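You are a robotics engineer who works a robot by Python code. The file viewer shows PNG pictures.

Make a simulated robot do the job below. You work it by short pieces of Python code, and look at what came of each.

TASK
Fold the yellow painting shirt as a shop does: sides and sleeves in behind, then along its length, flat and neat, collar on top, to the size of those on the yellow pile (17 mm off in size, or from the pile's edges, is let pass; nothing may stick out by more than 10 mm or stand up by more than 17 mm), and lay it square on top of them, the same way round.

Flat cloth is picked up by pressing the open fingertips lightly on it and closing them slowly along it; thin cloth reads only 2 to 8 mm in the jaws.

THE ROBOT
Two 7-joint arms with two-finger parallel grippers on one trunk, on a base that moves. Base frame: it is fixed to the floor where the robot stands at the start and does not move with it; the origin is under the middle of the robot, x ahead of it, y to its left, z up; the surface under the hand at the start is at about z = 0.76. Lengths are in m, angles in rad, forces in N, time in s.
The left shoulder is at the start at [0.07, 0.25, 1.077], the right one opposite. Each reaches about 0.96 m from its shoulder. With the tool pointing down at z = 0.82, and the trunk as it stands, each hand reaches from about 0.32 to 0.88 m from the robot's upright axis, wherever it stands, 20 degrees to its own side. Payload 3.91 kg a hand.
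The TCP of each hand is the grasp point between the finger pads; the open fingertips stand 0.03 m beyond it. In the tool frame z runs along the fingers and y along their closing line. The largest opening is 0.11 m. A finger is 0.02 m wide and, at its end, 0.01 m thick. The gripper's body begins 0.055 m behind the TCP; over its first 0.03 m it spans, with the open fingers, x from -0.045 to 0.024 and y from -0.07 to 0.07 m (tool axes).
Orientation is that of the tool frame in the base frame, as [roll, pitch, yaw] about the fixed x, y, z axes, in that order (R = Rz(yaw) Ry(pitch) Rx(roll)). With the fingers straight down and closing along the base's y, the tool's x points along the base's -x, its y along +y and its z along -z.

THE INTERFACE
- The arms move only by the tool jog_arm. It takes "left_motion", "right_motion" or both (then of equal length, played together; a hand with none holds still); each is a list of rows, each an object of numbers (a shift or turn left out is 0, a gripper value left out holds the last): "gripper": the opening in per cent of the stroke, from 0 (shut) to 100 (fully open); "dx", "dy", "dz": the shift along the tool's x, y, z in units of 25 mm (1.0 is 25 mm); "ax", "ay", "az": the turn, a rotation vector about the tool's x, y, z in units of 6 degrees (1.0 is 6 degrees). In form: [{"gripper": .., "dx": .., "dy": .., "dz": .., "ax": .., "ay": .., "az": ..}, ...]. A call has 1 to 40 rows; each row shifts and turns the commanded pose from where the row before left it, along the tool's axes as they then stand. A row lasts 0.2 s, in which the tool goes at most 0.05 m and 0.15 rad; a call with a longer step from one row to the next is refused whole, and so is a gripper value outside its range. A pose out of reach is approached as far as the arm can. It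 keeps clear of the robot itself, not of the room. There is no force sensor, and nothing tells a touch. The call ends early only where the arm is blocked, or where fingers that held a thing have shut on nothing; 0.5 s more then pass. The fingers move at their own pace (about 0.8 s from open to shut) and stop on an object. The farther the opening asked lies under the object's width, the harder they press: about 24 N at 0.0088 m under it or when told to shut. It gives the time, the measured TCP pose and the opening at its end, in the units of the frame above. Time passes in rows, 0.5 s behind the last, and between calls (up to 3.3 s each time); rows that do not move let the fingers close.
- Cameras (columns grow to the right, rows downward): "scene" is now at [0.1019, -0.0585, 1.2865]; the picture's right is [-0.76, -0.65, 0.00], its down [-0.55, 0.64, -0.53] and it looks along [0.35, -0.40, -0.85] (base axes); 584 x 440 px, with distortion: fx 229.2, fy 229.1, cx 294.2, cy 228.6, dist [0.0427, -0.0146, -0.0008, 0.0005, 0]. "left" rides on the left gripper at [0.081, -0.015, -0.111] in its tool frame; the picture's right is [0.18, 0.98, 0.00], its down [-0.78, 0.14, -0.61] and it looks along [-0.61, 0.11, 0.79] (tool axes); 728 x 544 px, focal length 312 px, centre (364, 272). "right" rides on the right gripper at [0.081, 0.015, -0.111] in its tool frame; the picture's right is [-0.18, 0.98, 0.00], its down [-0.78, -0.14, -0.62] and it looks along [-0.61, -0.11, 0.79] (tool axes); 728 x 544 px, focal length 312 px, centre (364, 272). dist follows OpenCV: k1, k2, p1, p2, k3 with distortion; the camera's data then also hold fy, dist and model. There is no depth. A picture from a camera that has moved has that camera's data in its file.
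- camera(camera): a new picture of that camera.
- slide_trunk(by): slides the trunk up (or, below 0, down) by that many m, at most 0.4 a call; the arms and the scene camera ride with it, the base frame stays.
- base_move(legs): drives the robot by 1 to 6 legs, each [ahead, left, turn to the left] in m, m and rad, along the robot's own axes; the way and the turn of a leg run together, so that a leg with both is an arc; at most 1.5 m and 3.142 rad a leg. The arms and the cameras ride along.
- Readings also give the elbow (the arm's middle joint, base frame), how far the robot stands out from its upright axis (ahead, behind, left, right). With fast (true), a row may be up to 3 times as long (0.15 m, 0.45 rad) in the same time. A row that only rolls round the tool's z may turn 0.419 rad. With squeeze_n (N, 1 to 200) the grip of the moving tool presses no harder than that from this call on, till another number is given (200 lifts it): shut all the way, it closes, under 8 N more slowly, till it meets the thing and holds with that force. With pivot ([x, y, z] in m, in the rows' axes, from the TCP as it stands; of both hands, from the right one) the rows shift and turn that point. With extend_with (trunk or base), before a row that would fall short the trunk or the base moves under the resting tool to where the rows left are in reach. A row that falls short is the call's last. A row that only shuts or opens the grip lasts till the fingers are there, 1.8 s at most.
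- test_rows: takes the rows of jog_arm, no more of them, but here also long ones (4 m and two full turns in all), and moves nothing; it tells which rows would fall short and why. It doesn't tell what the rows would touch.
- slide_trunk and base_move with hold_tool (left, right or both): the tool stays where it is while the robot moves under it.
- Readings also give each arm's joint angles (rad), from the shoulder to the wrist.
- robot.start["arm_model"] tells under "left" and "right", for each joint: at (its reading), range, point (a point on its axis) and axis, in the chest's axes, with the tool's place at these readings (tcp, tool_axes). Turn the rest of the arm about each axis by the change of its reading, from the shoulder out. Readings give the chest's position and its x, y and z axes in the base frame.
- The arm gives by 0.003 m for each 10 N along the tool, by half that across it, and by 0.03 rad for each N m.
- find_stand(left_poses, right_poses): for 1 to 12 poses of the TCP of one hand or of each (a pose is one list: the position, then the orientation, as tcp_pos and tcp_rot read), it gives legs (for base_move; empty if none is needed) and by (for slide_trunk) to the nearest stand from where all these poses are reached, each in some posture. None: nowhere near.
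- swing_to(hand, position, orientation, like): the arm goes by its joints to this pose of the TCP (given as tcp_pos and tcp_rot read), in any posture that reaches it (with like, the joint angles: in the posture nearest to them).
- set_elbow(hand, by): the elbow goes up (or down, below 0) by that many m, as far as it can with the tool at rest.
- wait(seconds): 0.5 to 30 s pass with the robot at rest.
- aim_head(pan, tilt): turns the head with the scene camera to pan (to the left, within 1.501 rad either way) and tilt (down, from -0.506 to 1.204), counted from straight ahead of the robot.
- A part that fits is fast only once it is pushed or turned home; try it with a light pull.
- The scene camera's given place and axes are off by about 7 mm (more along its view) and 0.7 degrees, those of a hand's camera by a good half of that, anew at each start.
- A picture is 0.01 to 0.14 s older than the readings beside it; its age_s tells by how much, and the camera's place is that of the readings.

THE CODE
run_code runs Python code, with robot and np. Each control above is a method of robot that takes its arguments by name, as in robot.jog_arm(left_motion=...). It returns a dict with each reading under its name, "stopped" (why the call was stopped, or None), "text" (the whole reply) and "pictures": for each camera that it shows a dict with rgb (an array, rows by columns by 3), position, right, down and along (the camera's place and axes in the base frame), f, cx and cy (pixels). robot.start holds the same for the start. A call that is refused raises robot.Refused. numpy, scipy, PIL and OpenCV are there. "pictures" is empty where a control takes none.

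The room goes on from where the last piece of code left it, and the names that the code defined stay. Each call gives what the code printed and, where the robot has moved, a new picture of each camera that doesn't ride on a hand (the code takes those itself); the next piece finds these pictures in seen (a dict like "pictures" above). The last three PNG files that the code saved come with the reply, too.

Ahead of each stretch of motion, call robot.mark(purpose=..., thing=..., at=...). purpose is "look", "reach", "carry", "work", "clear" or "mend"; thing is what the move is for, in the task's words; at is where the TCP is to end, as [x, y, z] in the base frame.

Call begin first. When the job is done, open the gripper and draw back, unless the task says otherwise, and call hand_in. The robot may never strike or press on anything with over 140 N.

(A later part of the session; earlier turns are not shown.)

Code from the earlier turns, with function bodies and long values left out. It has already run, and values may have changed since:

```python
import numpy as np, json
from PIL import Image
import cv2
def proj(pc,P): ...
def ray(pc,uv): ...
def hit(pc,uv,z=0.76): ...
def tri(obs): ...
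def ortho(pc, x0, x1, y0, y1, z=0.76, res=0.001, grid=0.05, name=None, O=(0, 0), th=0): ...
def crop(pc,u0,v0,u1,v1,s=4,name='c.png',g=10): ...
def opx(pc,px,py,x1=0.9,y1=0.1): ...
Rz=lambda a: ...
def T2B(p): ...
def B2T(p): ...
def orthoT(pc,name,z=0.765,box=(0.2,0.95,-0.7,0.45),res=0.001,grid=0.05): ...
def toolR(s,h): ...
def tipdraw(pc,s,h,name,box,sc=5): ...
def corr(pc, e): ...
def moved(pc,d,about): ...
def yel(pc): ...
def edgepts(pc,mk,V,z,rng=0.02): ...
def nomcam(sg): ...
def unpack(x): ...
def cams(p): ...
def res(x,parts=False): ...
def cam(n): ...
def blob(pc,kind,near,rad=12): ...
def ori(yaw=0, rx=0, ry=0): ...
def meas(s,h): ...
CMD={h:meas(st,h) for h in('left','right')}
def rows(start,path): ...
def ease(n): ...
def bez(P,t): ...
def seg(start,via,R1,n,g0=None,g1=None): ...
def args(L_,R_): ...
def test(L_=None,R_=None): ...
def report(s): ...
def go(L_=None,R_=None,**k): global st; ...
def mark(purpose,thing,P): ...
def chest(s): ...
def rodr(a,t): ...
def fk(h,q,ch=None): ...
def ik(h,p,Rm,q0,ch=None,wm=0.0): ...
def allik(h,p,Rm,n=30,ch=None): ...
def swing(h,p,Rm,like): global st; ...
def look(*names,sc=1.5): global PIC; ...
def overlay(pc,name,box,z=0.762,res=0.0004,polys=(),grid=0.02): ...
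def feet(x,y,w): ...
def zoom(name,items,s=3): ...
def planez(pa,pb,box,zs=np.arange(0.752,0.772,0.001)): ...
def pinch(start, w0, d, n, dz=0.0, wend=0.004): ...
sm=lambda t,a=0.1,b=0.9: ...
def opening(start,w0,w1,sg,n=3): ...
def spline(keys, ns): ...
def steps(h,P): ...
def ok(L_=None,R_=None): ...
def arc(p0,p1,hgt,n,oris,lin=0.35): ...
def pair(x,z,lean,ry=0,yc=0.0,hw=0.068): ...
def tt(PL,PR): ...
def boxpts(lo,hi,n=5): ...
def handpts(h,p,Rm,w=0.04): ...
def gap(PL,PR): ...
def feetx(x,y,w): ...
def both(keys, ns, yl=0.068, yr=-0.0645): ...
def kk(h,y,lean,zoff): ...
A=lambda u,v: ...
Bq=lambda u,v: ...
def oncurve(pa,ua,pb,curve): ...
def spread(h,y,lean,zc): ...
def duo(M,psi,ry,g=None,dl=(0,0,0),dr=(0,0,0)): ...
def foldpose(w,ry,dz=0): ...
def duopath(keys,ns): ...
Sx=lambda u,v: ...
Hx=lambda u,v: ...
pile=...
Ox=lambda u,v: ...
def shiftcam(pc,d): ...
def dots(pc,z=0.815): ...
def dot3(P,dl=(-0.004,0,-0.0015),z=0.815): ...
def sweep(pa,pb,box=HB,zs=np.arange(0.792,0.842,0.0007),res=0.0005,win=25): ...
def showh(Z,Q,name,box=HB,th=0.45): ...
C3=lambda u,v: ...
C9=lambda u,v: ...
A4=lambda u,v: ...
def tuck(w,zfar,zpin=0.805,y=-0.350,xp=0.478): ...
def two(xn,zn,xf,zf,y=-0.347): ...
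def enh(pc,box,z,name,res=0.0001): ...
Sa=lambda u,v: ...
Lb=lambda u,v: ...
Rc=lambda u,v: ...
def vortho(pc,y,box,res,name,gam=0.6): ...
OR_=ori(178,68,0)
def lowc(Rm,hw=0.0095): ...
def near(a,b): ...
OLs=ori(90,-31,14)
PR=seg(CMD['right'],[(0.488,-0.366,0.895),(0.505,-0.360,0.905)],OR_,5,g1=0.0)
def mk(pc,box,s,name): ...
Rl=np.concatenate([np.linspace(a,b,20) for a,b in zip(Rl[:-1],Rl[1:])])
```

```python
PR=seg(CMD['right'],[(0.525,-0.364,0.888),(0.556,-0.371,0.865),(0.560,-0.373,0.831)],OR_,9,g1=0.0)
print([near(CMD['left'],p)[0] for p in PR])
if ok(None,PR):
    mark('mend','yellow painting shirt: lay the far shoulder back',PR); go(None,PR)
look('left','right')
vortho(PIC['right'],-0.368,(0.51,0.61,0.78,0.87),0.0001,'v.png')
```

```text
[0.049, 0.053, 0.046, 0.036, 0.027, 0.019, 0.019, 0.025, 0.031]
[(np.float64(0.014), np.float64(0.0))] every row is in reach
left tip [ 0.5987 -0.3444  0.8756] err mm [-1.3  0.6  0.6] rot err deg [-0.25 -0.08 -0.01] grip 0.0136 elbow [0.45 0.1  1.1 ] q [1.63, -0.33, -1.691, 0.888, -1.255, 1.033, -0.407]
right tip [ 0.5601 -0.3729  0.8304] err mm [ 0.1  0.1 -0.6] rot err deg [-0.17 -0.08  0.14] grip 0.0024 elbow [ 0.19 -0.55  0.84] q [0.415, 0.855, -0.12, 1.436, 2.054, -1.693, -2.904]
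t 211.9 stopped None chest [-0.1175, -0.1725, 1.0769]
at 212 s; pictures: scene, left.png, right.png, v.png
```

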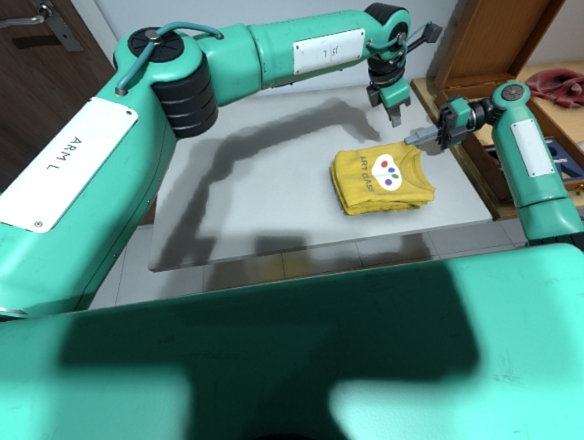

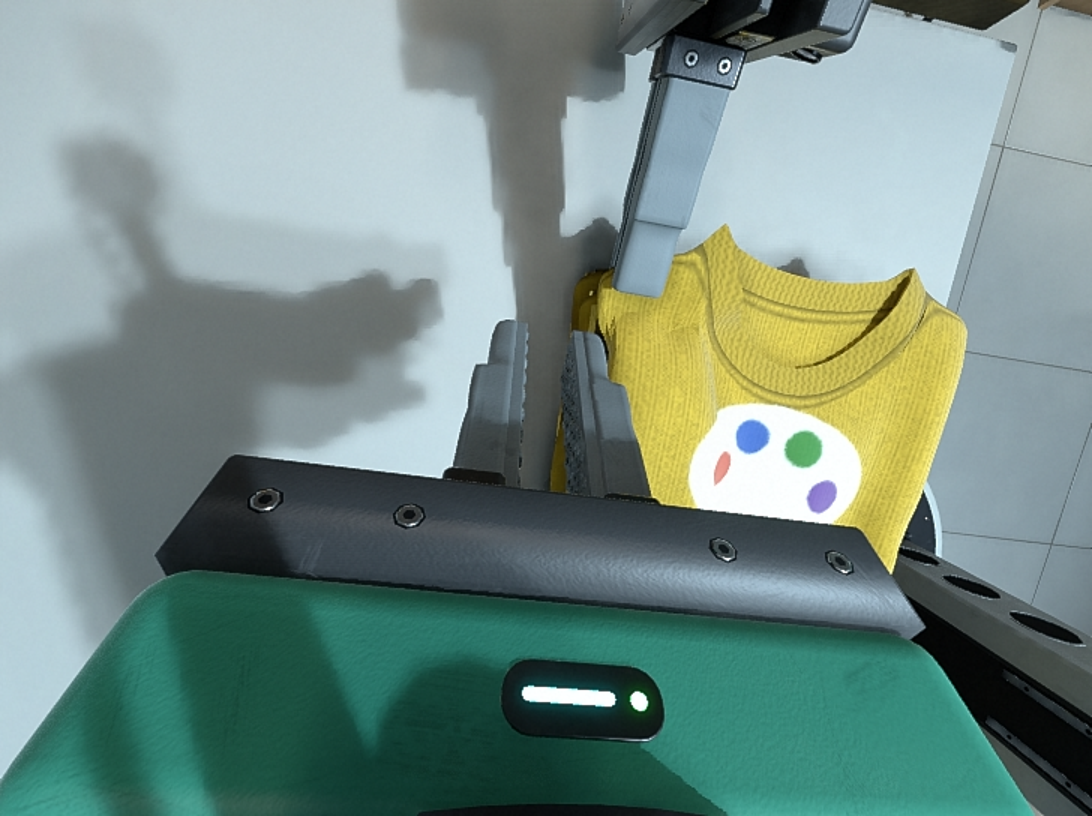

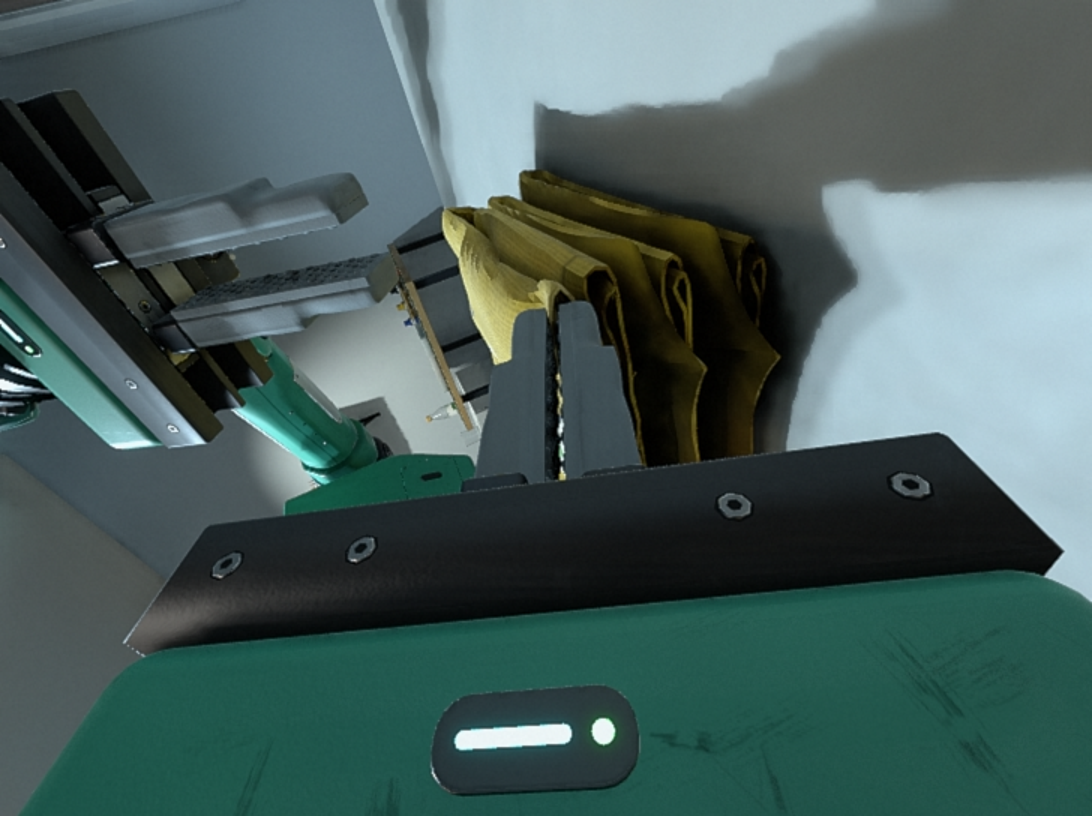

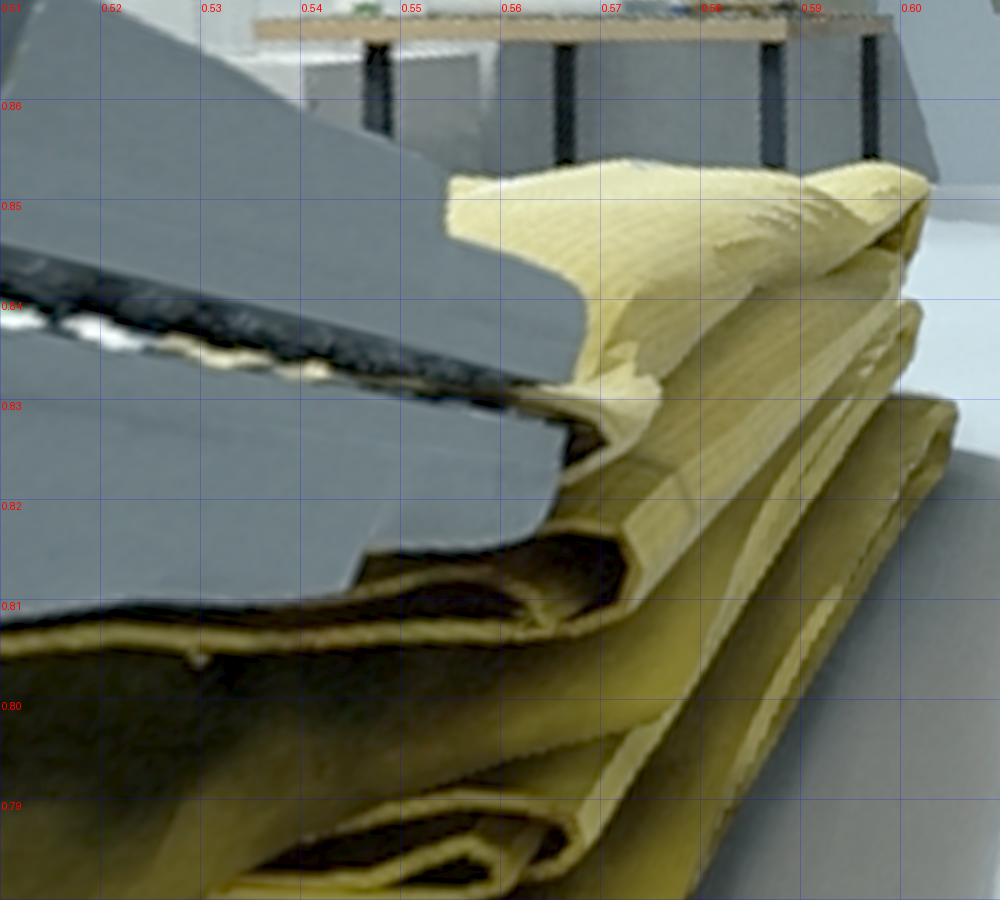

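```python
print({k:B2T(v['position']).round(3) for k,v in PIC.items()})
crop(PIC['scene'],315,130,455,230,s=7,name='c.png',g=0)
overlay(PIC['left'],'o.png',(0.37,0.60,-0.42,-0.25),z=0.825,res=0.00025,polys=pile,grid=0.01)
```

```text
{'scene': array([ 0.125, -0.009,  1.282]), 'left': array([ 0.613, -0.348,  1.036]), 'right': array([ 0.629, -0.498,  0.868])}
at 212 s; pictures: c.png, o.png
```

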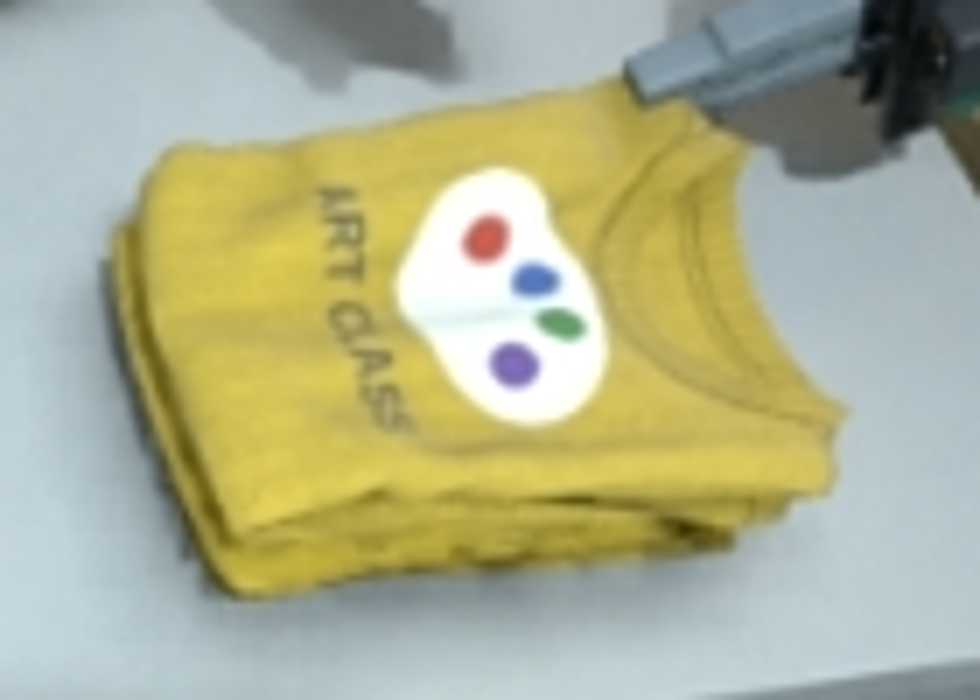

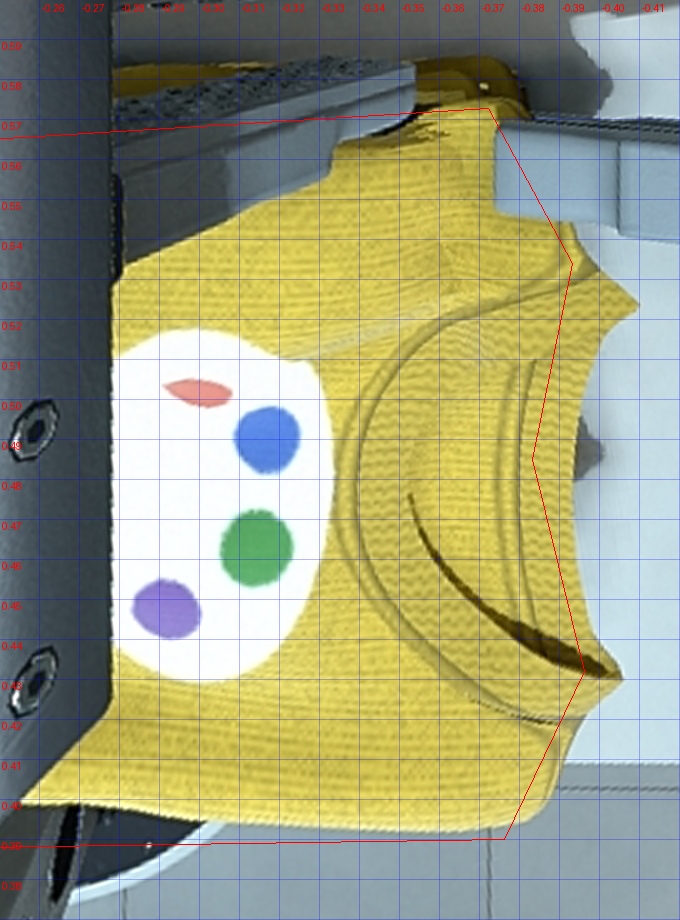

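```python
dot3(PIC)
def white(pc,box):
    u0,v0,u1,v1=box; im=pc['rgb'][v0:v1,u0:u1].astype(np.float32); im=cv2.resize(im,None,fx=6,fy=6,interpolation=cv2.INTER_CUBIC)
    m=((im[...,2]>0.62*im[...,0])&(im.sum(-1)>380)).astype(np.uint8); cs,_=cv2.findContours(m,cv2.RETR_EXTERNAL,cv2.CHAIN_APPROX_NONE)
    C=max(cs,key=cv2.contourArea)[:,0].astype(float); return (C+0.5)/6-0.5+[u0,v0]
Cs=white(PIC['scene'],(368,150,406,195)); Cl=white(PIC['left'],(452,262,582,346))
Lc=shiftcam(PIC['left'],(-0.004,0,-0.0015))
for uv in Cl[::45]:
    zs=np.arange(0.805,0.86,0.0005); X=[hit(Lc,uv,z) for z in zs]; d=np.array([np.linalg.norm(Cs-proj(PIC['scene'],x),axis=1).min() for x in X]); i=d.argmin()
    print(uv.round(),B2T(X[i]).round(3),round(d[i],2))
```

```text
red [ 0.5003 -0.301   0.8279] [0.1 0.2]
blue [ 0.4845 -0.3163  0.8204] [0.  0.1]
green [ 0.4602 -0.3146  0.8272] [0.4 1.8 1.4]
purple [ 0.4454 -0.2926  0.8259] [0.1 0.4]
[500. 268.] [ 0.491 -0.333  0.824] 0.05
[492. 269.] [ 0.497 -0.332  0.824] 0.07
[485. 270.] [ 0.502 -0.33   0.824] 0.04
[477. 272.] [ 0.509 -0.328  0.829] 0.03
[476. 273.] [ 0.511 -0.327  0.83 ] 0.07
[475. 281.] [ 0.513 -0.323  0.836] 0.11
[471. 288.] [ 0.517 -0.318  0.839] 0.11
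[465. 295.] [ 0.52  -0.313  0.841] 0.07
[461. 303.] [ 0.522 -0.308  0.842] 0.08
[459. 310.] [ 0.522 -0.303  0.841] 0.12
[458. 318.] [ 0.521 -0.297  0.84 ] 0.1
[459. 325.] [ 0.52  -0.293  0.841] 0.1
[461. 333.] [ 0.517 -0.288  0.841] 0.06
[462. 338.] [ 0.514 -0.283  0.838] 0.05
[470. 340.] [ 0.514 -0.286  0.847] 0.08
[477. 340.] [ 0.486 -0.272  0.805] 0.02
[485. 341.] [ 0.508 -0.289  0.856] 0.04
[492. 342.] [ 0.476 -0.273  0.809] 0.04
[500. 343.] [ 0.47  -0.274  0.81 ] 0.05
[507. 344.] [ 0.465 -0.274  0.812] 0.12
[515. 345.] [ 0.459 -0.274  0.813] 0.1
[522. 345.] [ 0.454 -0.275  0.814] 0.05
[530. 345.] [ 0.448 -0.276  0.814] 0.01
[537. 345.] [ 0.443 -0.277  0.815] 0.1
[545. 345.] [ 0.438 -0.278  0.817] 0.08
[552. 345.] [ 0.433 -0.279  0.818] 0.13
[559. 345.] [ 0.429 -0.281  0.82 ] 0.09
[566. 338.] [ 0.425 -0.287  0.82 ] 0.11
[570. 330.] [ 0.422 -0.293  0.819] 0.13
[573. 323.] [ 0.422 -0.299  0.82 ] 0.05
[575. 315.] [ 0.454 -0.313  0.856] 0.06
[574. 308.] [ 0.451 -0.316  0.85 ] 0.07
[572. 300.] [ 0.429 -0.317  0.821] 0.02
[567. 293.] [ 0.433 -0.321  0.82 ] 0.05
[560. 287.] [ 0.437 -0.324  0.816] 0.03
[553. 282.] [ 0.439 -0.327  0.811] 0.07
[545. 278.] [ 0.459 -0.331  0.828] 0.04
[538. 275.] [ 0.465 -0.332  0.828] 0.04
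[530. 273.] [ 0.47  -0.333  0.827] 0.04
[523. 270.] [ 0.475 -0.334  0.826] 0.1
[515. 269.] [ 0.48  -0.334  0.825] 0.12
[508. 268.] [ 0.486 -0.334  0.825] 0.02
[500. 268.] [ 0.491 -0.333  0.824] 0.12
at 212 s; pictures: none, as the robot has not moved
```

```python
PR=seg(CMD['right'],[(0.557,-0.372,0.86),(0.525,-0.368,0.89),(0.486,-0.368,0.884)],OR_,7,g1=0.0)
PL=[(CMD['left'][0],CMD['left'][1],0.014)]*3+seg(CMD['left'],[(0.575,-0.362,0.862),(0.555,-0.372,0.85)],ori(90,-33,0),5,g1=0.022)
PR+=[PR[-1]]
print([near(p,q)[0] for p,q in zip(PL,PR)])
if ok(PL,PR):
    mark('mend','yellow painting shirt: hold the far shoulder back',PR); go(PL,PR)
look('left','right')
overlay(PIC['left'],'o.png',(0.46,0.61,-0.41,-0.25),z=0.815,res=0.00018,polys=pile,grid=0.01)
```

```text
[0.025, 0.019, 0.026, 0.034, 0.039, 0.042, 0.037, 0.033]
[(np.float64(0.015), np.float64(0.022)), (np.float64(0.018), np.float64(0.0))] every row is in reach
left tip [ 0.5542 -0.3711  0.8503] err mm [-0.8  0.9  0.3] rot err deg [-0.    0.08  0.01] grip 0.0217 elbow [0.45 0.11 1.08] q [1.593, -0.321, -1.724, 1.026, -1.316, 0.883, -0.283]
right tip [ 0.4863 -0.3679  0.8839] err mm [ 0.3  0.1 -0.1] rot err deg [-0.06 -0.08  0.02] grip 0.0024 elbow [ 0.13 -0.58  0.86] q [0.18, 0.974, 0.082, 1.721, 2.182, -1.632, -2.779]
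t 213.8 stopped None chest [-0.1177, -0.1725, 1.0766]
at 214 s; pictures: scene, left.png, right.png, o.png
```

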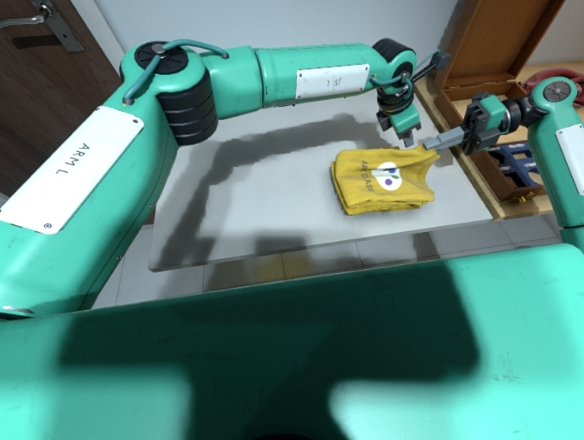

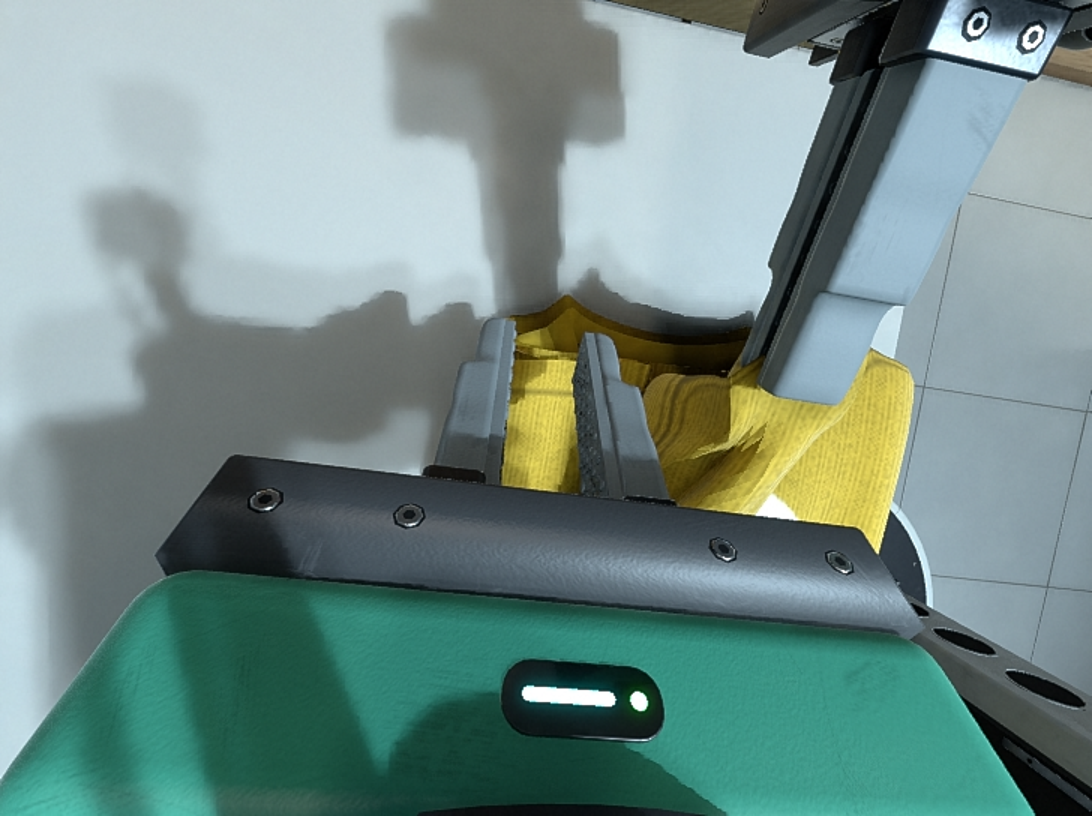

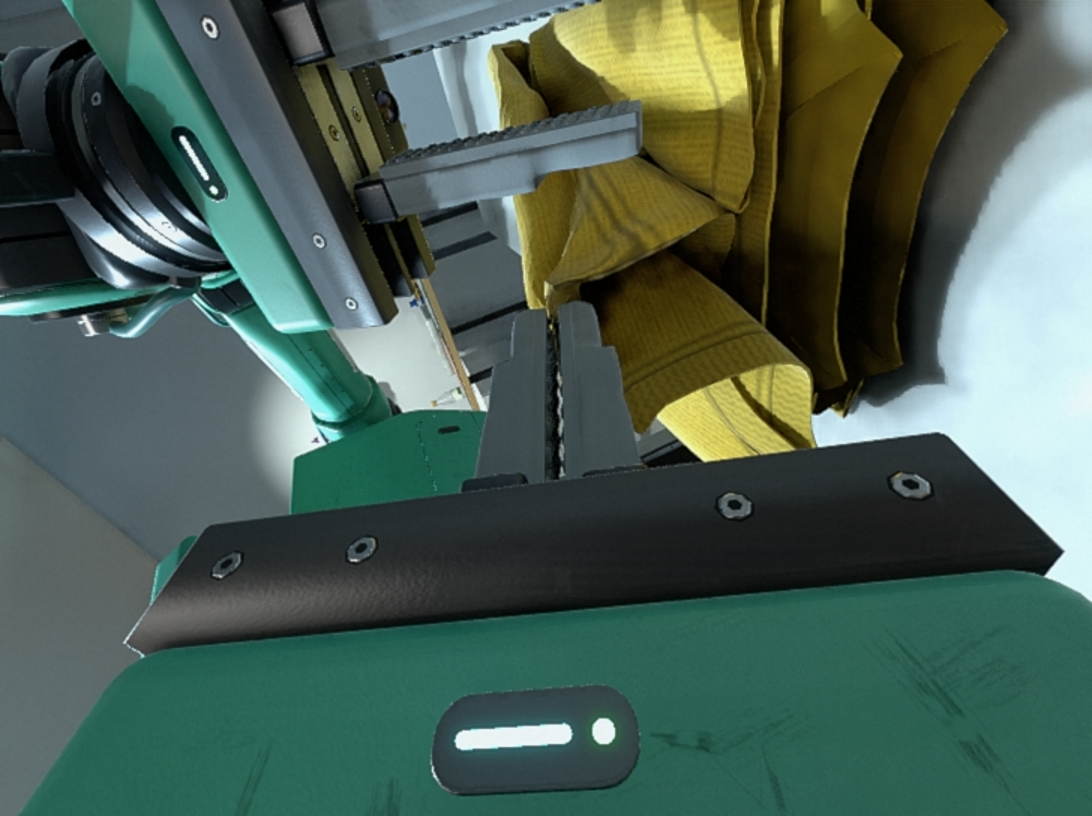

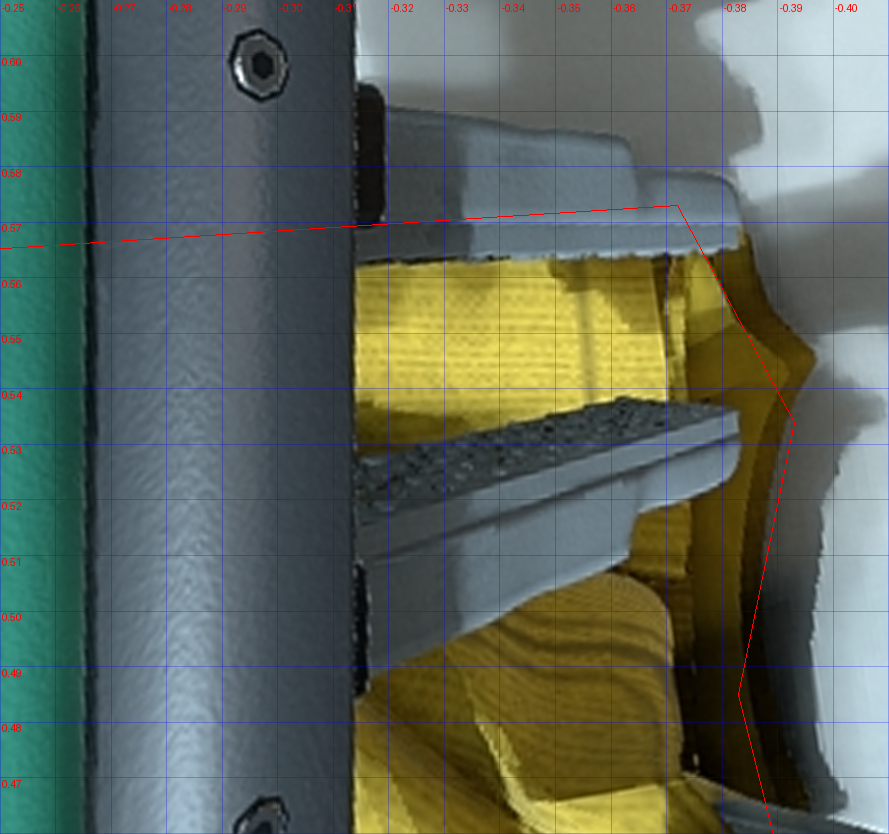

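```python
vortho(PIC['right'],-0.371,(0.47,0.57,0.795,0.865),0.0001,'v.png',gam=0.7)
mk(PIC['left'],(330,190,490,330),6,'a.png')
```

```text
at 214 s; pictures: v.png, a.png
```

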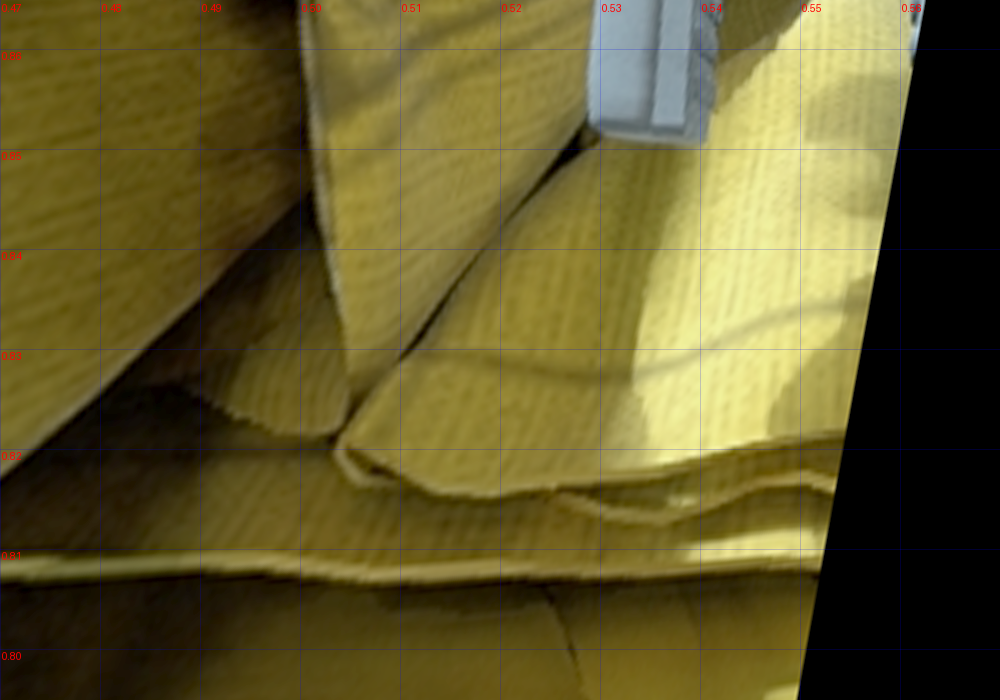

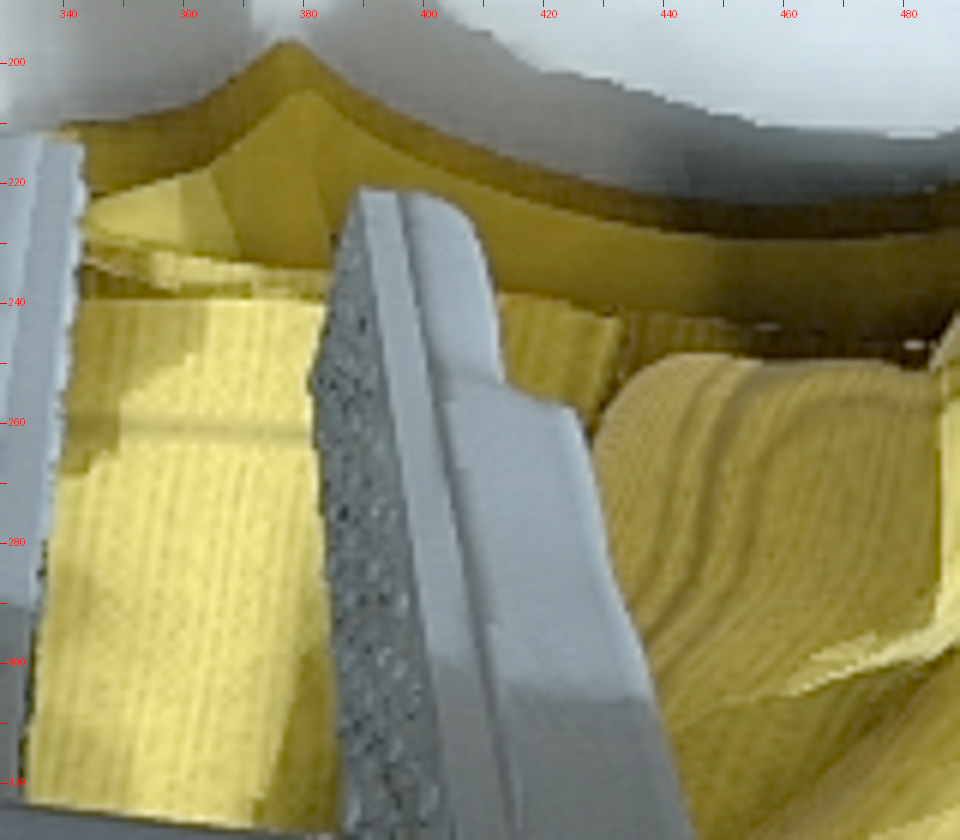

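```python
c=lowc(OLs); a=np.array([0.537,-0.314,0.8065])-c
PL=seg(CMD['left'],[a+[0.028,-0.008,0.04],a+[0.002,0.002,0.028],a],OLs,8,g1=0.0); PL+=[PL[-1]]
print([near(p,CMD['right'])[0] for p in PL])
if ok(PL):
    mark('mend','yellow painting shirt: press the flap\'s wave flat',PL); go(PL)
look('left','right')
overlay(PIC['left'],'o.png',(0.46,0.61,-0.41,-0.25),z=0.81,res=0.00018,polys=pile,grid=0.01)
```

```text
[0.039, 0.041, 0.044, 0.047, 0.051, 0.054, 0.058, 0.056, 0.056]
[(np.float64(0.012), np.float64(0.039))] every row is in reach
left tip [ 0.5284 -0.3209  0.8151] err mm [-0.7  1.7  1.3] rot err deg [-0.05  0.07  0.06] grip 0.0 elbow [0.46 0.15 1.05] q [1.497, -0.213, -1.688, 1.101, -1.192, 0.986, -0.312]
right tip [ 0.4861 -0.3679  0.884 ] err mm [0.1 0.1 0. ] rot err deg [-0.06 -0.08  0.02] grip 0.0024 elbow [ 0.13 -0.58  0.86] q [0.178, 0.974, 0.082, 1.719, 2.182, -1.632, -2.78]
t 215.9 stopped None chest [-0.1178, -0.1721, 1.0766]
at 216 s; pictures: scene, left.png, right.png, o.png
```

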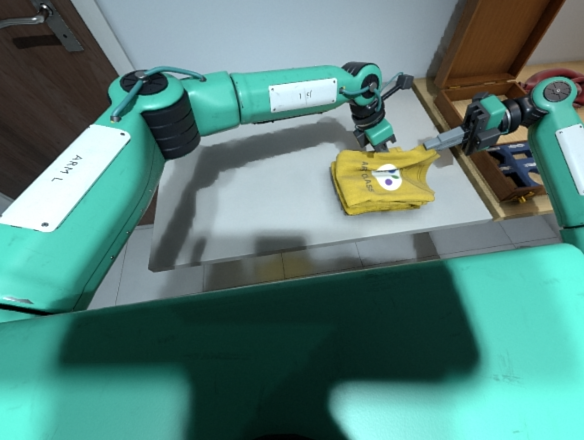

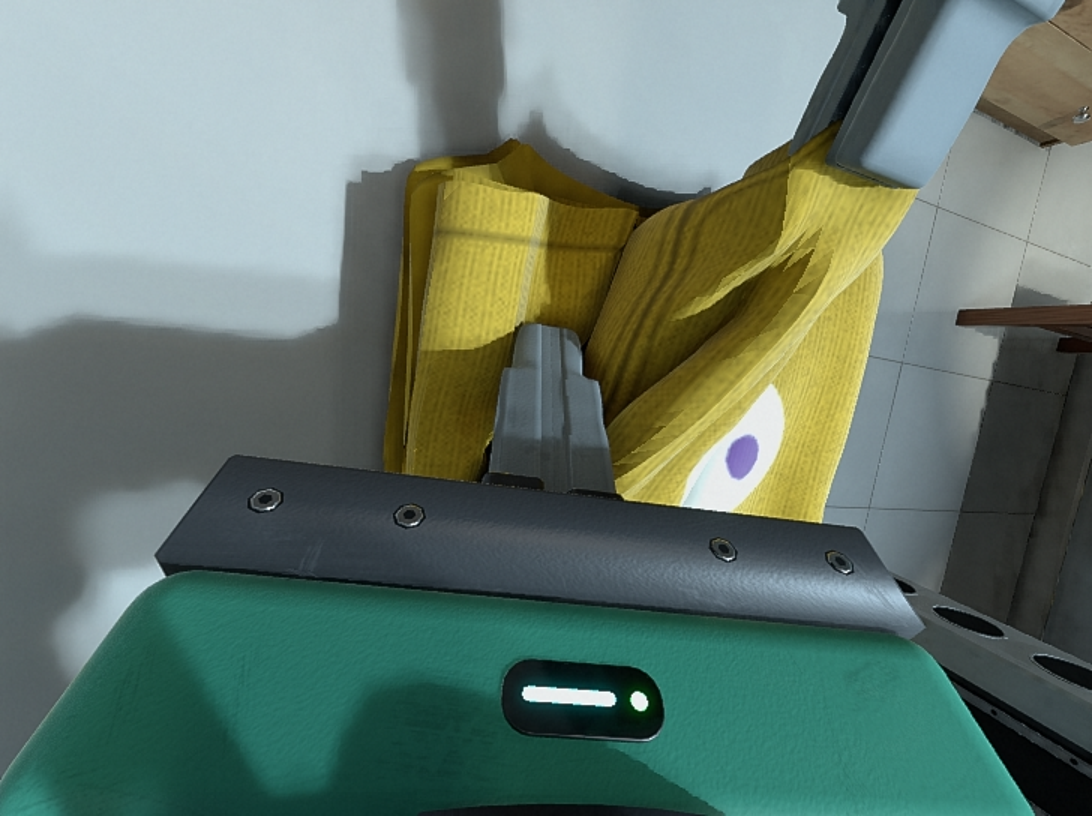

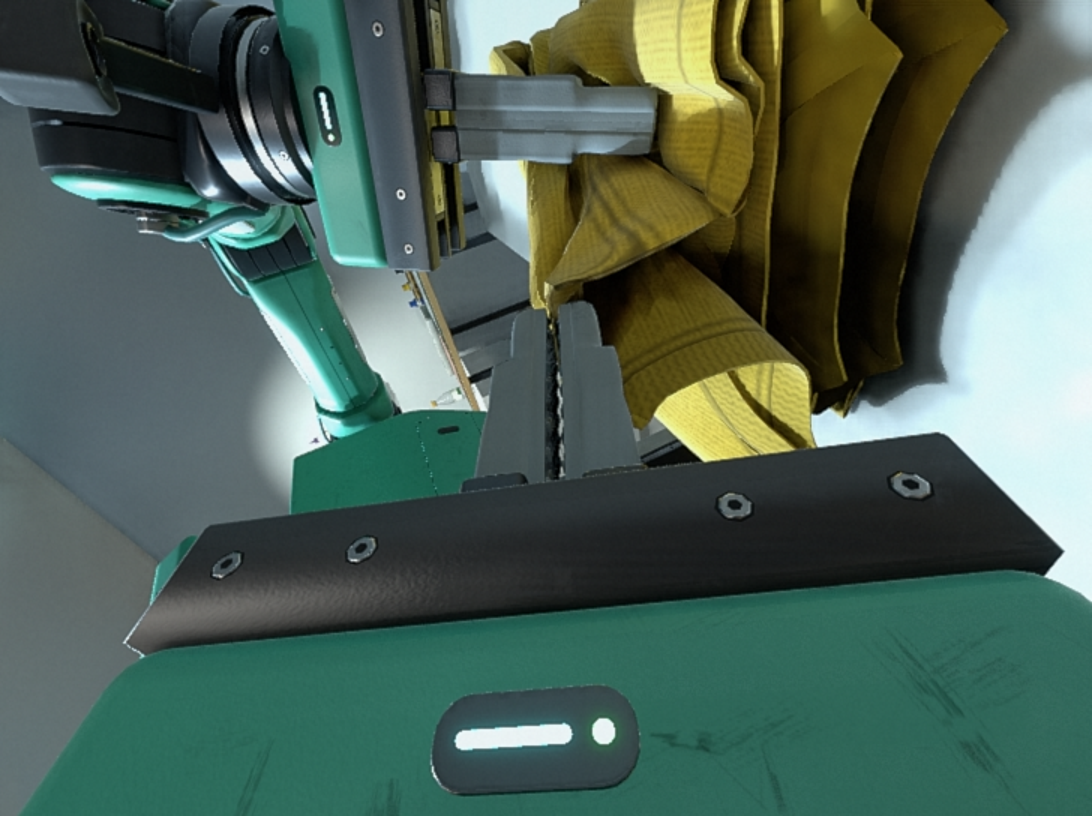

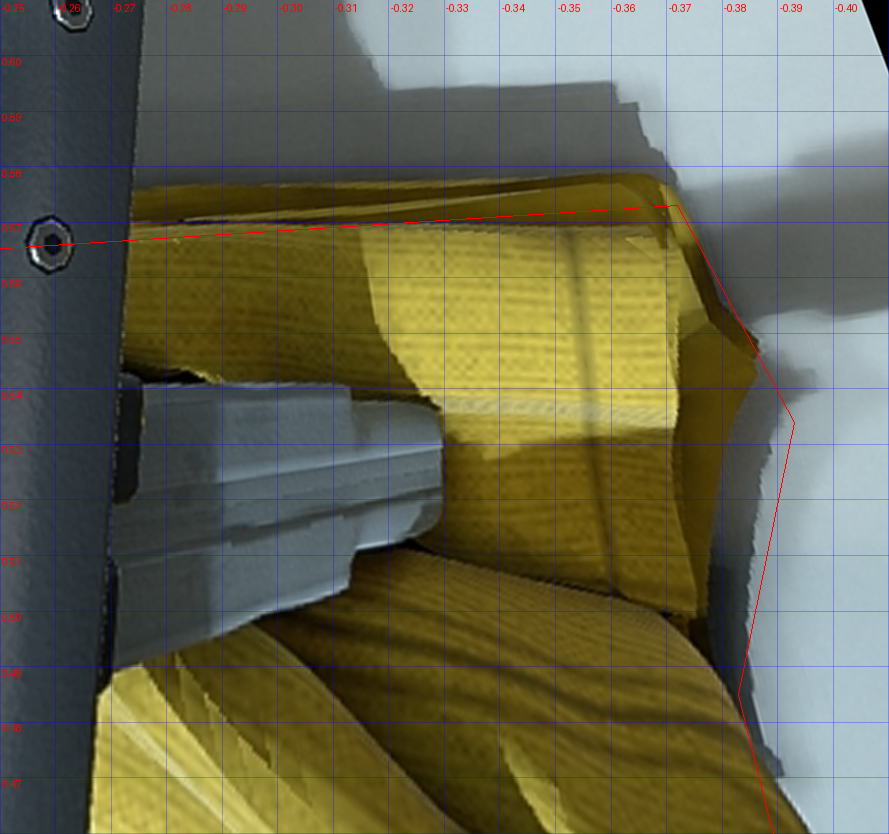

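```python
c=lowc(OLs); a=np.array([0.525,-0.361,0.8108])-c; e=a+[0.023,-0.011,0]; p0=CMD['left'][0]
PL=seg(CMD['left'],[p0+[0.002,0,0.032],a+[0.006,0,0.034],a],OLs,7,g1=0.0)+seg((a,OLs),[e],OLs,6,g1=0.0)
print([near(p,CMD['right'])[0] for p in PL])
if ok(PL):
    mark('mend','yellow painting shirt: draw the flap\'s wave out',PL); go(PL)
look('left','right')
overlay(PIC['left'],'o.png',(0.46,0.61,-0.41,-0.25),z=0.81,res=0.00018,polys=pile,grid=0.01)
```

```text
[0.055, 0.046, 0.034, 0.022, 0.018, 0.016, 0.014, 0.014, 0.013, 0.013, 0.014, 0.014, 0.013]
[(np.float64(0.013), np.float64(0.0))] every row is in reach
left tip [ 0.5392 -0.3792  0.818 ] err mm [-0.8  1.4 -0.1] rot err deg [0.05 0.18 0.11] grip 0.0 elbow [0.44 0.08 1.03] q [1.438, -0.401, -1.588, 0.798, -1.248, 1.089, -0.405]
right tip [ 0.4863 -0.3679  0.8839] err mm [ 0.3  0.1 -0.1] rot err deg [-0.06 -0.08  0.02] grip 0.0024 elbow [ 0.13 -0.58  0.86] q [0.18, 0.974, 0.082, 1.721, 2.182, -1.632, -2.779]
t 219.1 stopped None chest [-0.1179, -0.1726, 1.0763]
at 219 s; pictures: scene, left.png, right.png, o.png
```

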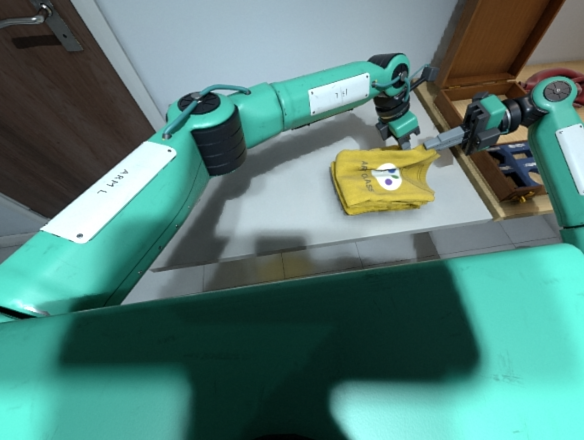

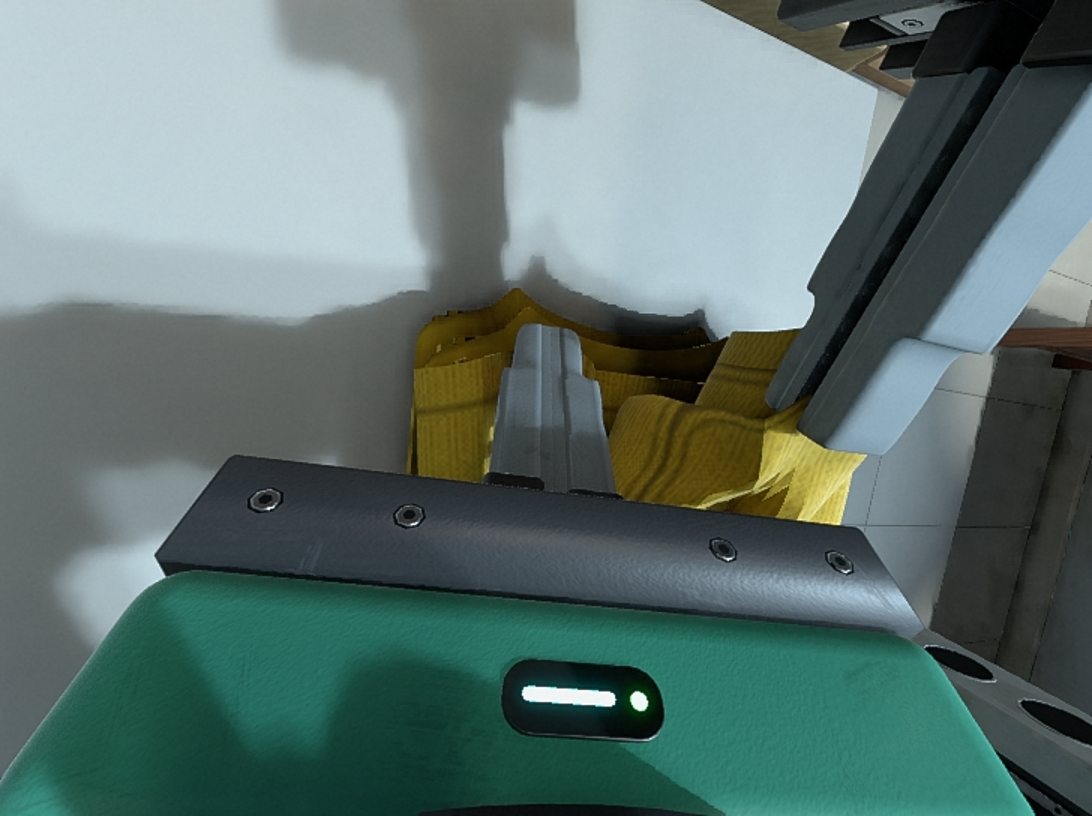

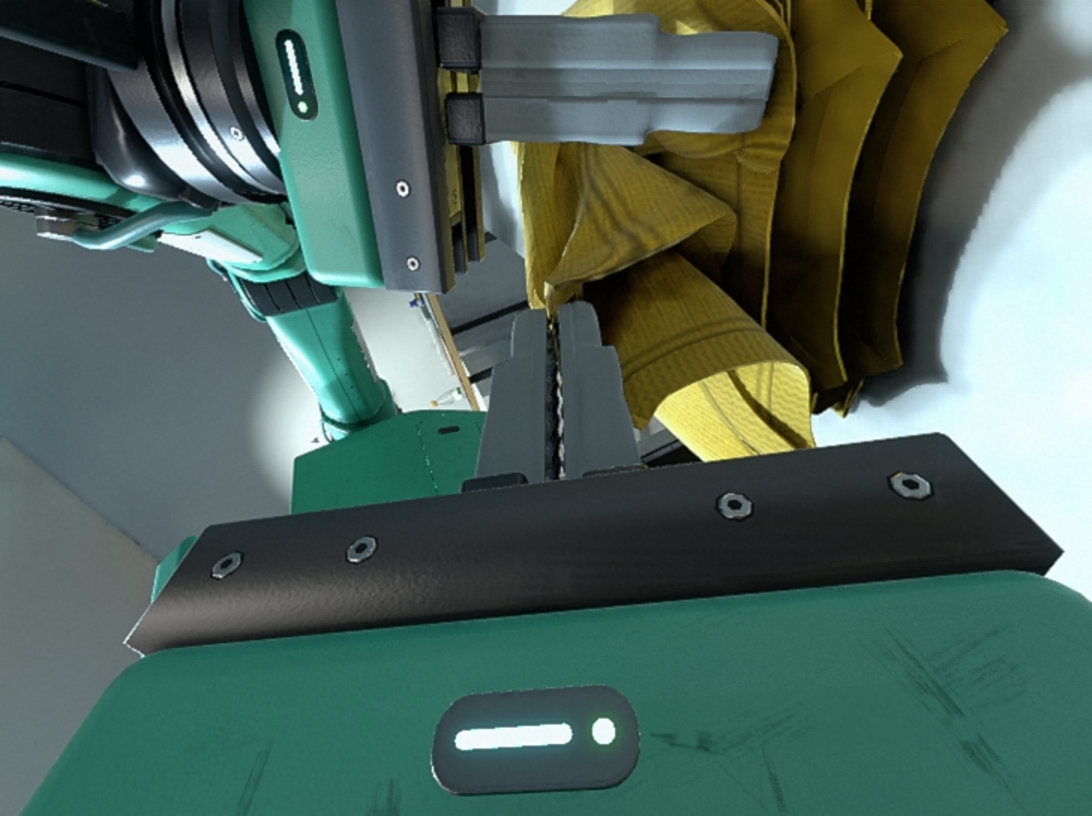

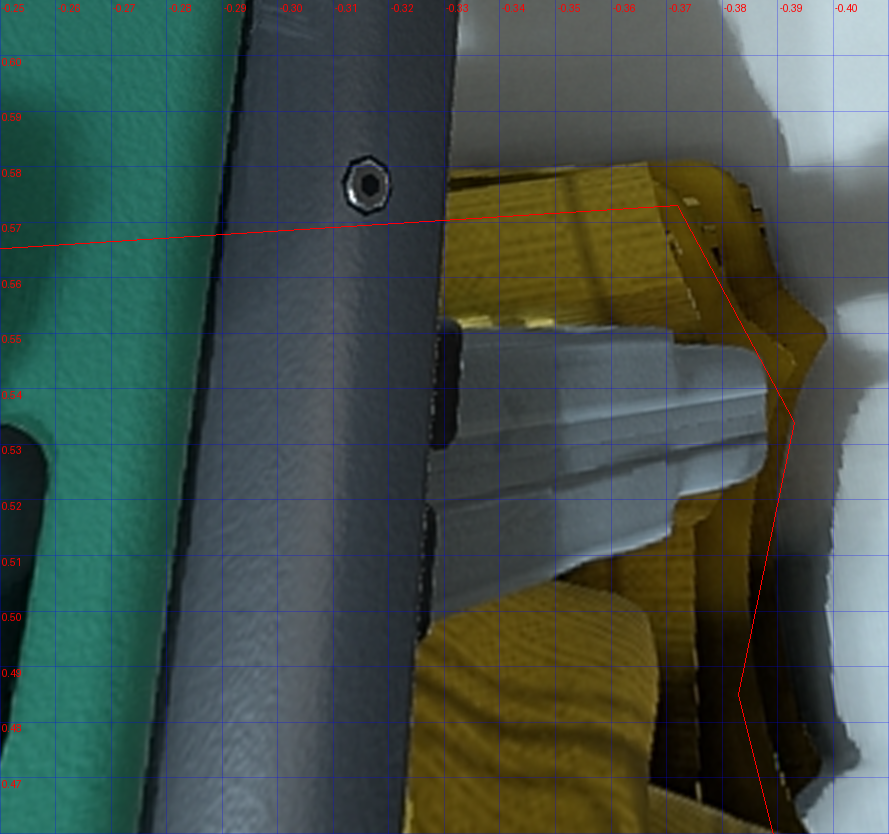

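```python
mk(PIC['right'],(400,0,560,160),6,'a.png')
p0=CMD['left'][0]
PL=seg(CMD['left'],[p0+[0,0,0.012],p0+[0.03,0.012,0.03]],OLs,4,g1=0.0)
if ok(PL):
    mark('mend','yellow painting shirt: the hem\'s far flap',PL); go(PL)
look('left','right')
```

```text
[(np.float64(0.016), np.float64(0.0))] every row is in reach
left tip [ 0.5699 -0.3659  0.8481] err mm [-0.1  2.7 -0. ] rot err deg [0.01 0.08 0.06] grip 0.0 elbow [0.44 0.08 1.05] q [1.511, -0.401, -1.614, 0.719, -1.127, 1.129, -0.485]
right tip [ 0.4862 -0.368   0.8839] err mm [ 0.2  0.  -0.1] rot err deg [-0.06 -0.08  0.02] grip 0.0024 elbow [ 0.13 -0.58  0.86] q [0.18, 0.976, 0.082, 1.721, 2.182, -1.632, -2.779]
t 220.5 stopped None chest [-0.1178, -0.1725, 1.0763]
at 221 s; pictures: scene, a.png, left.png, right.png
```

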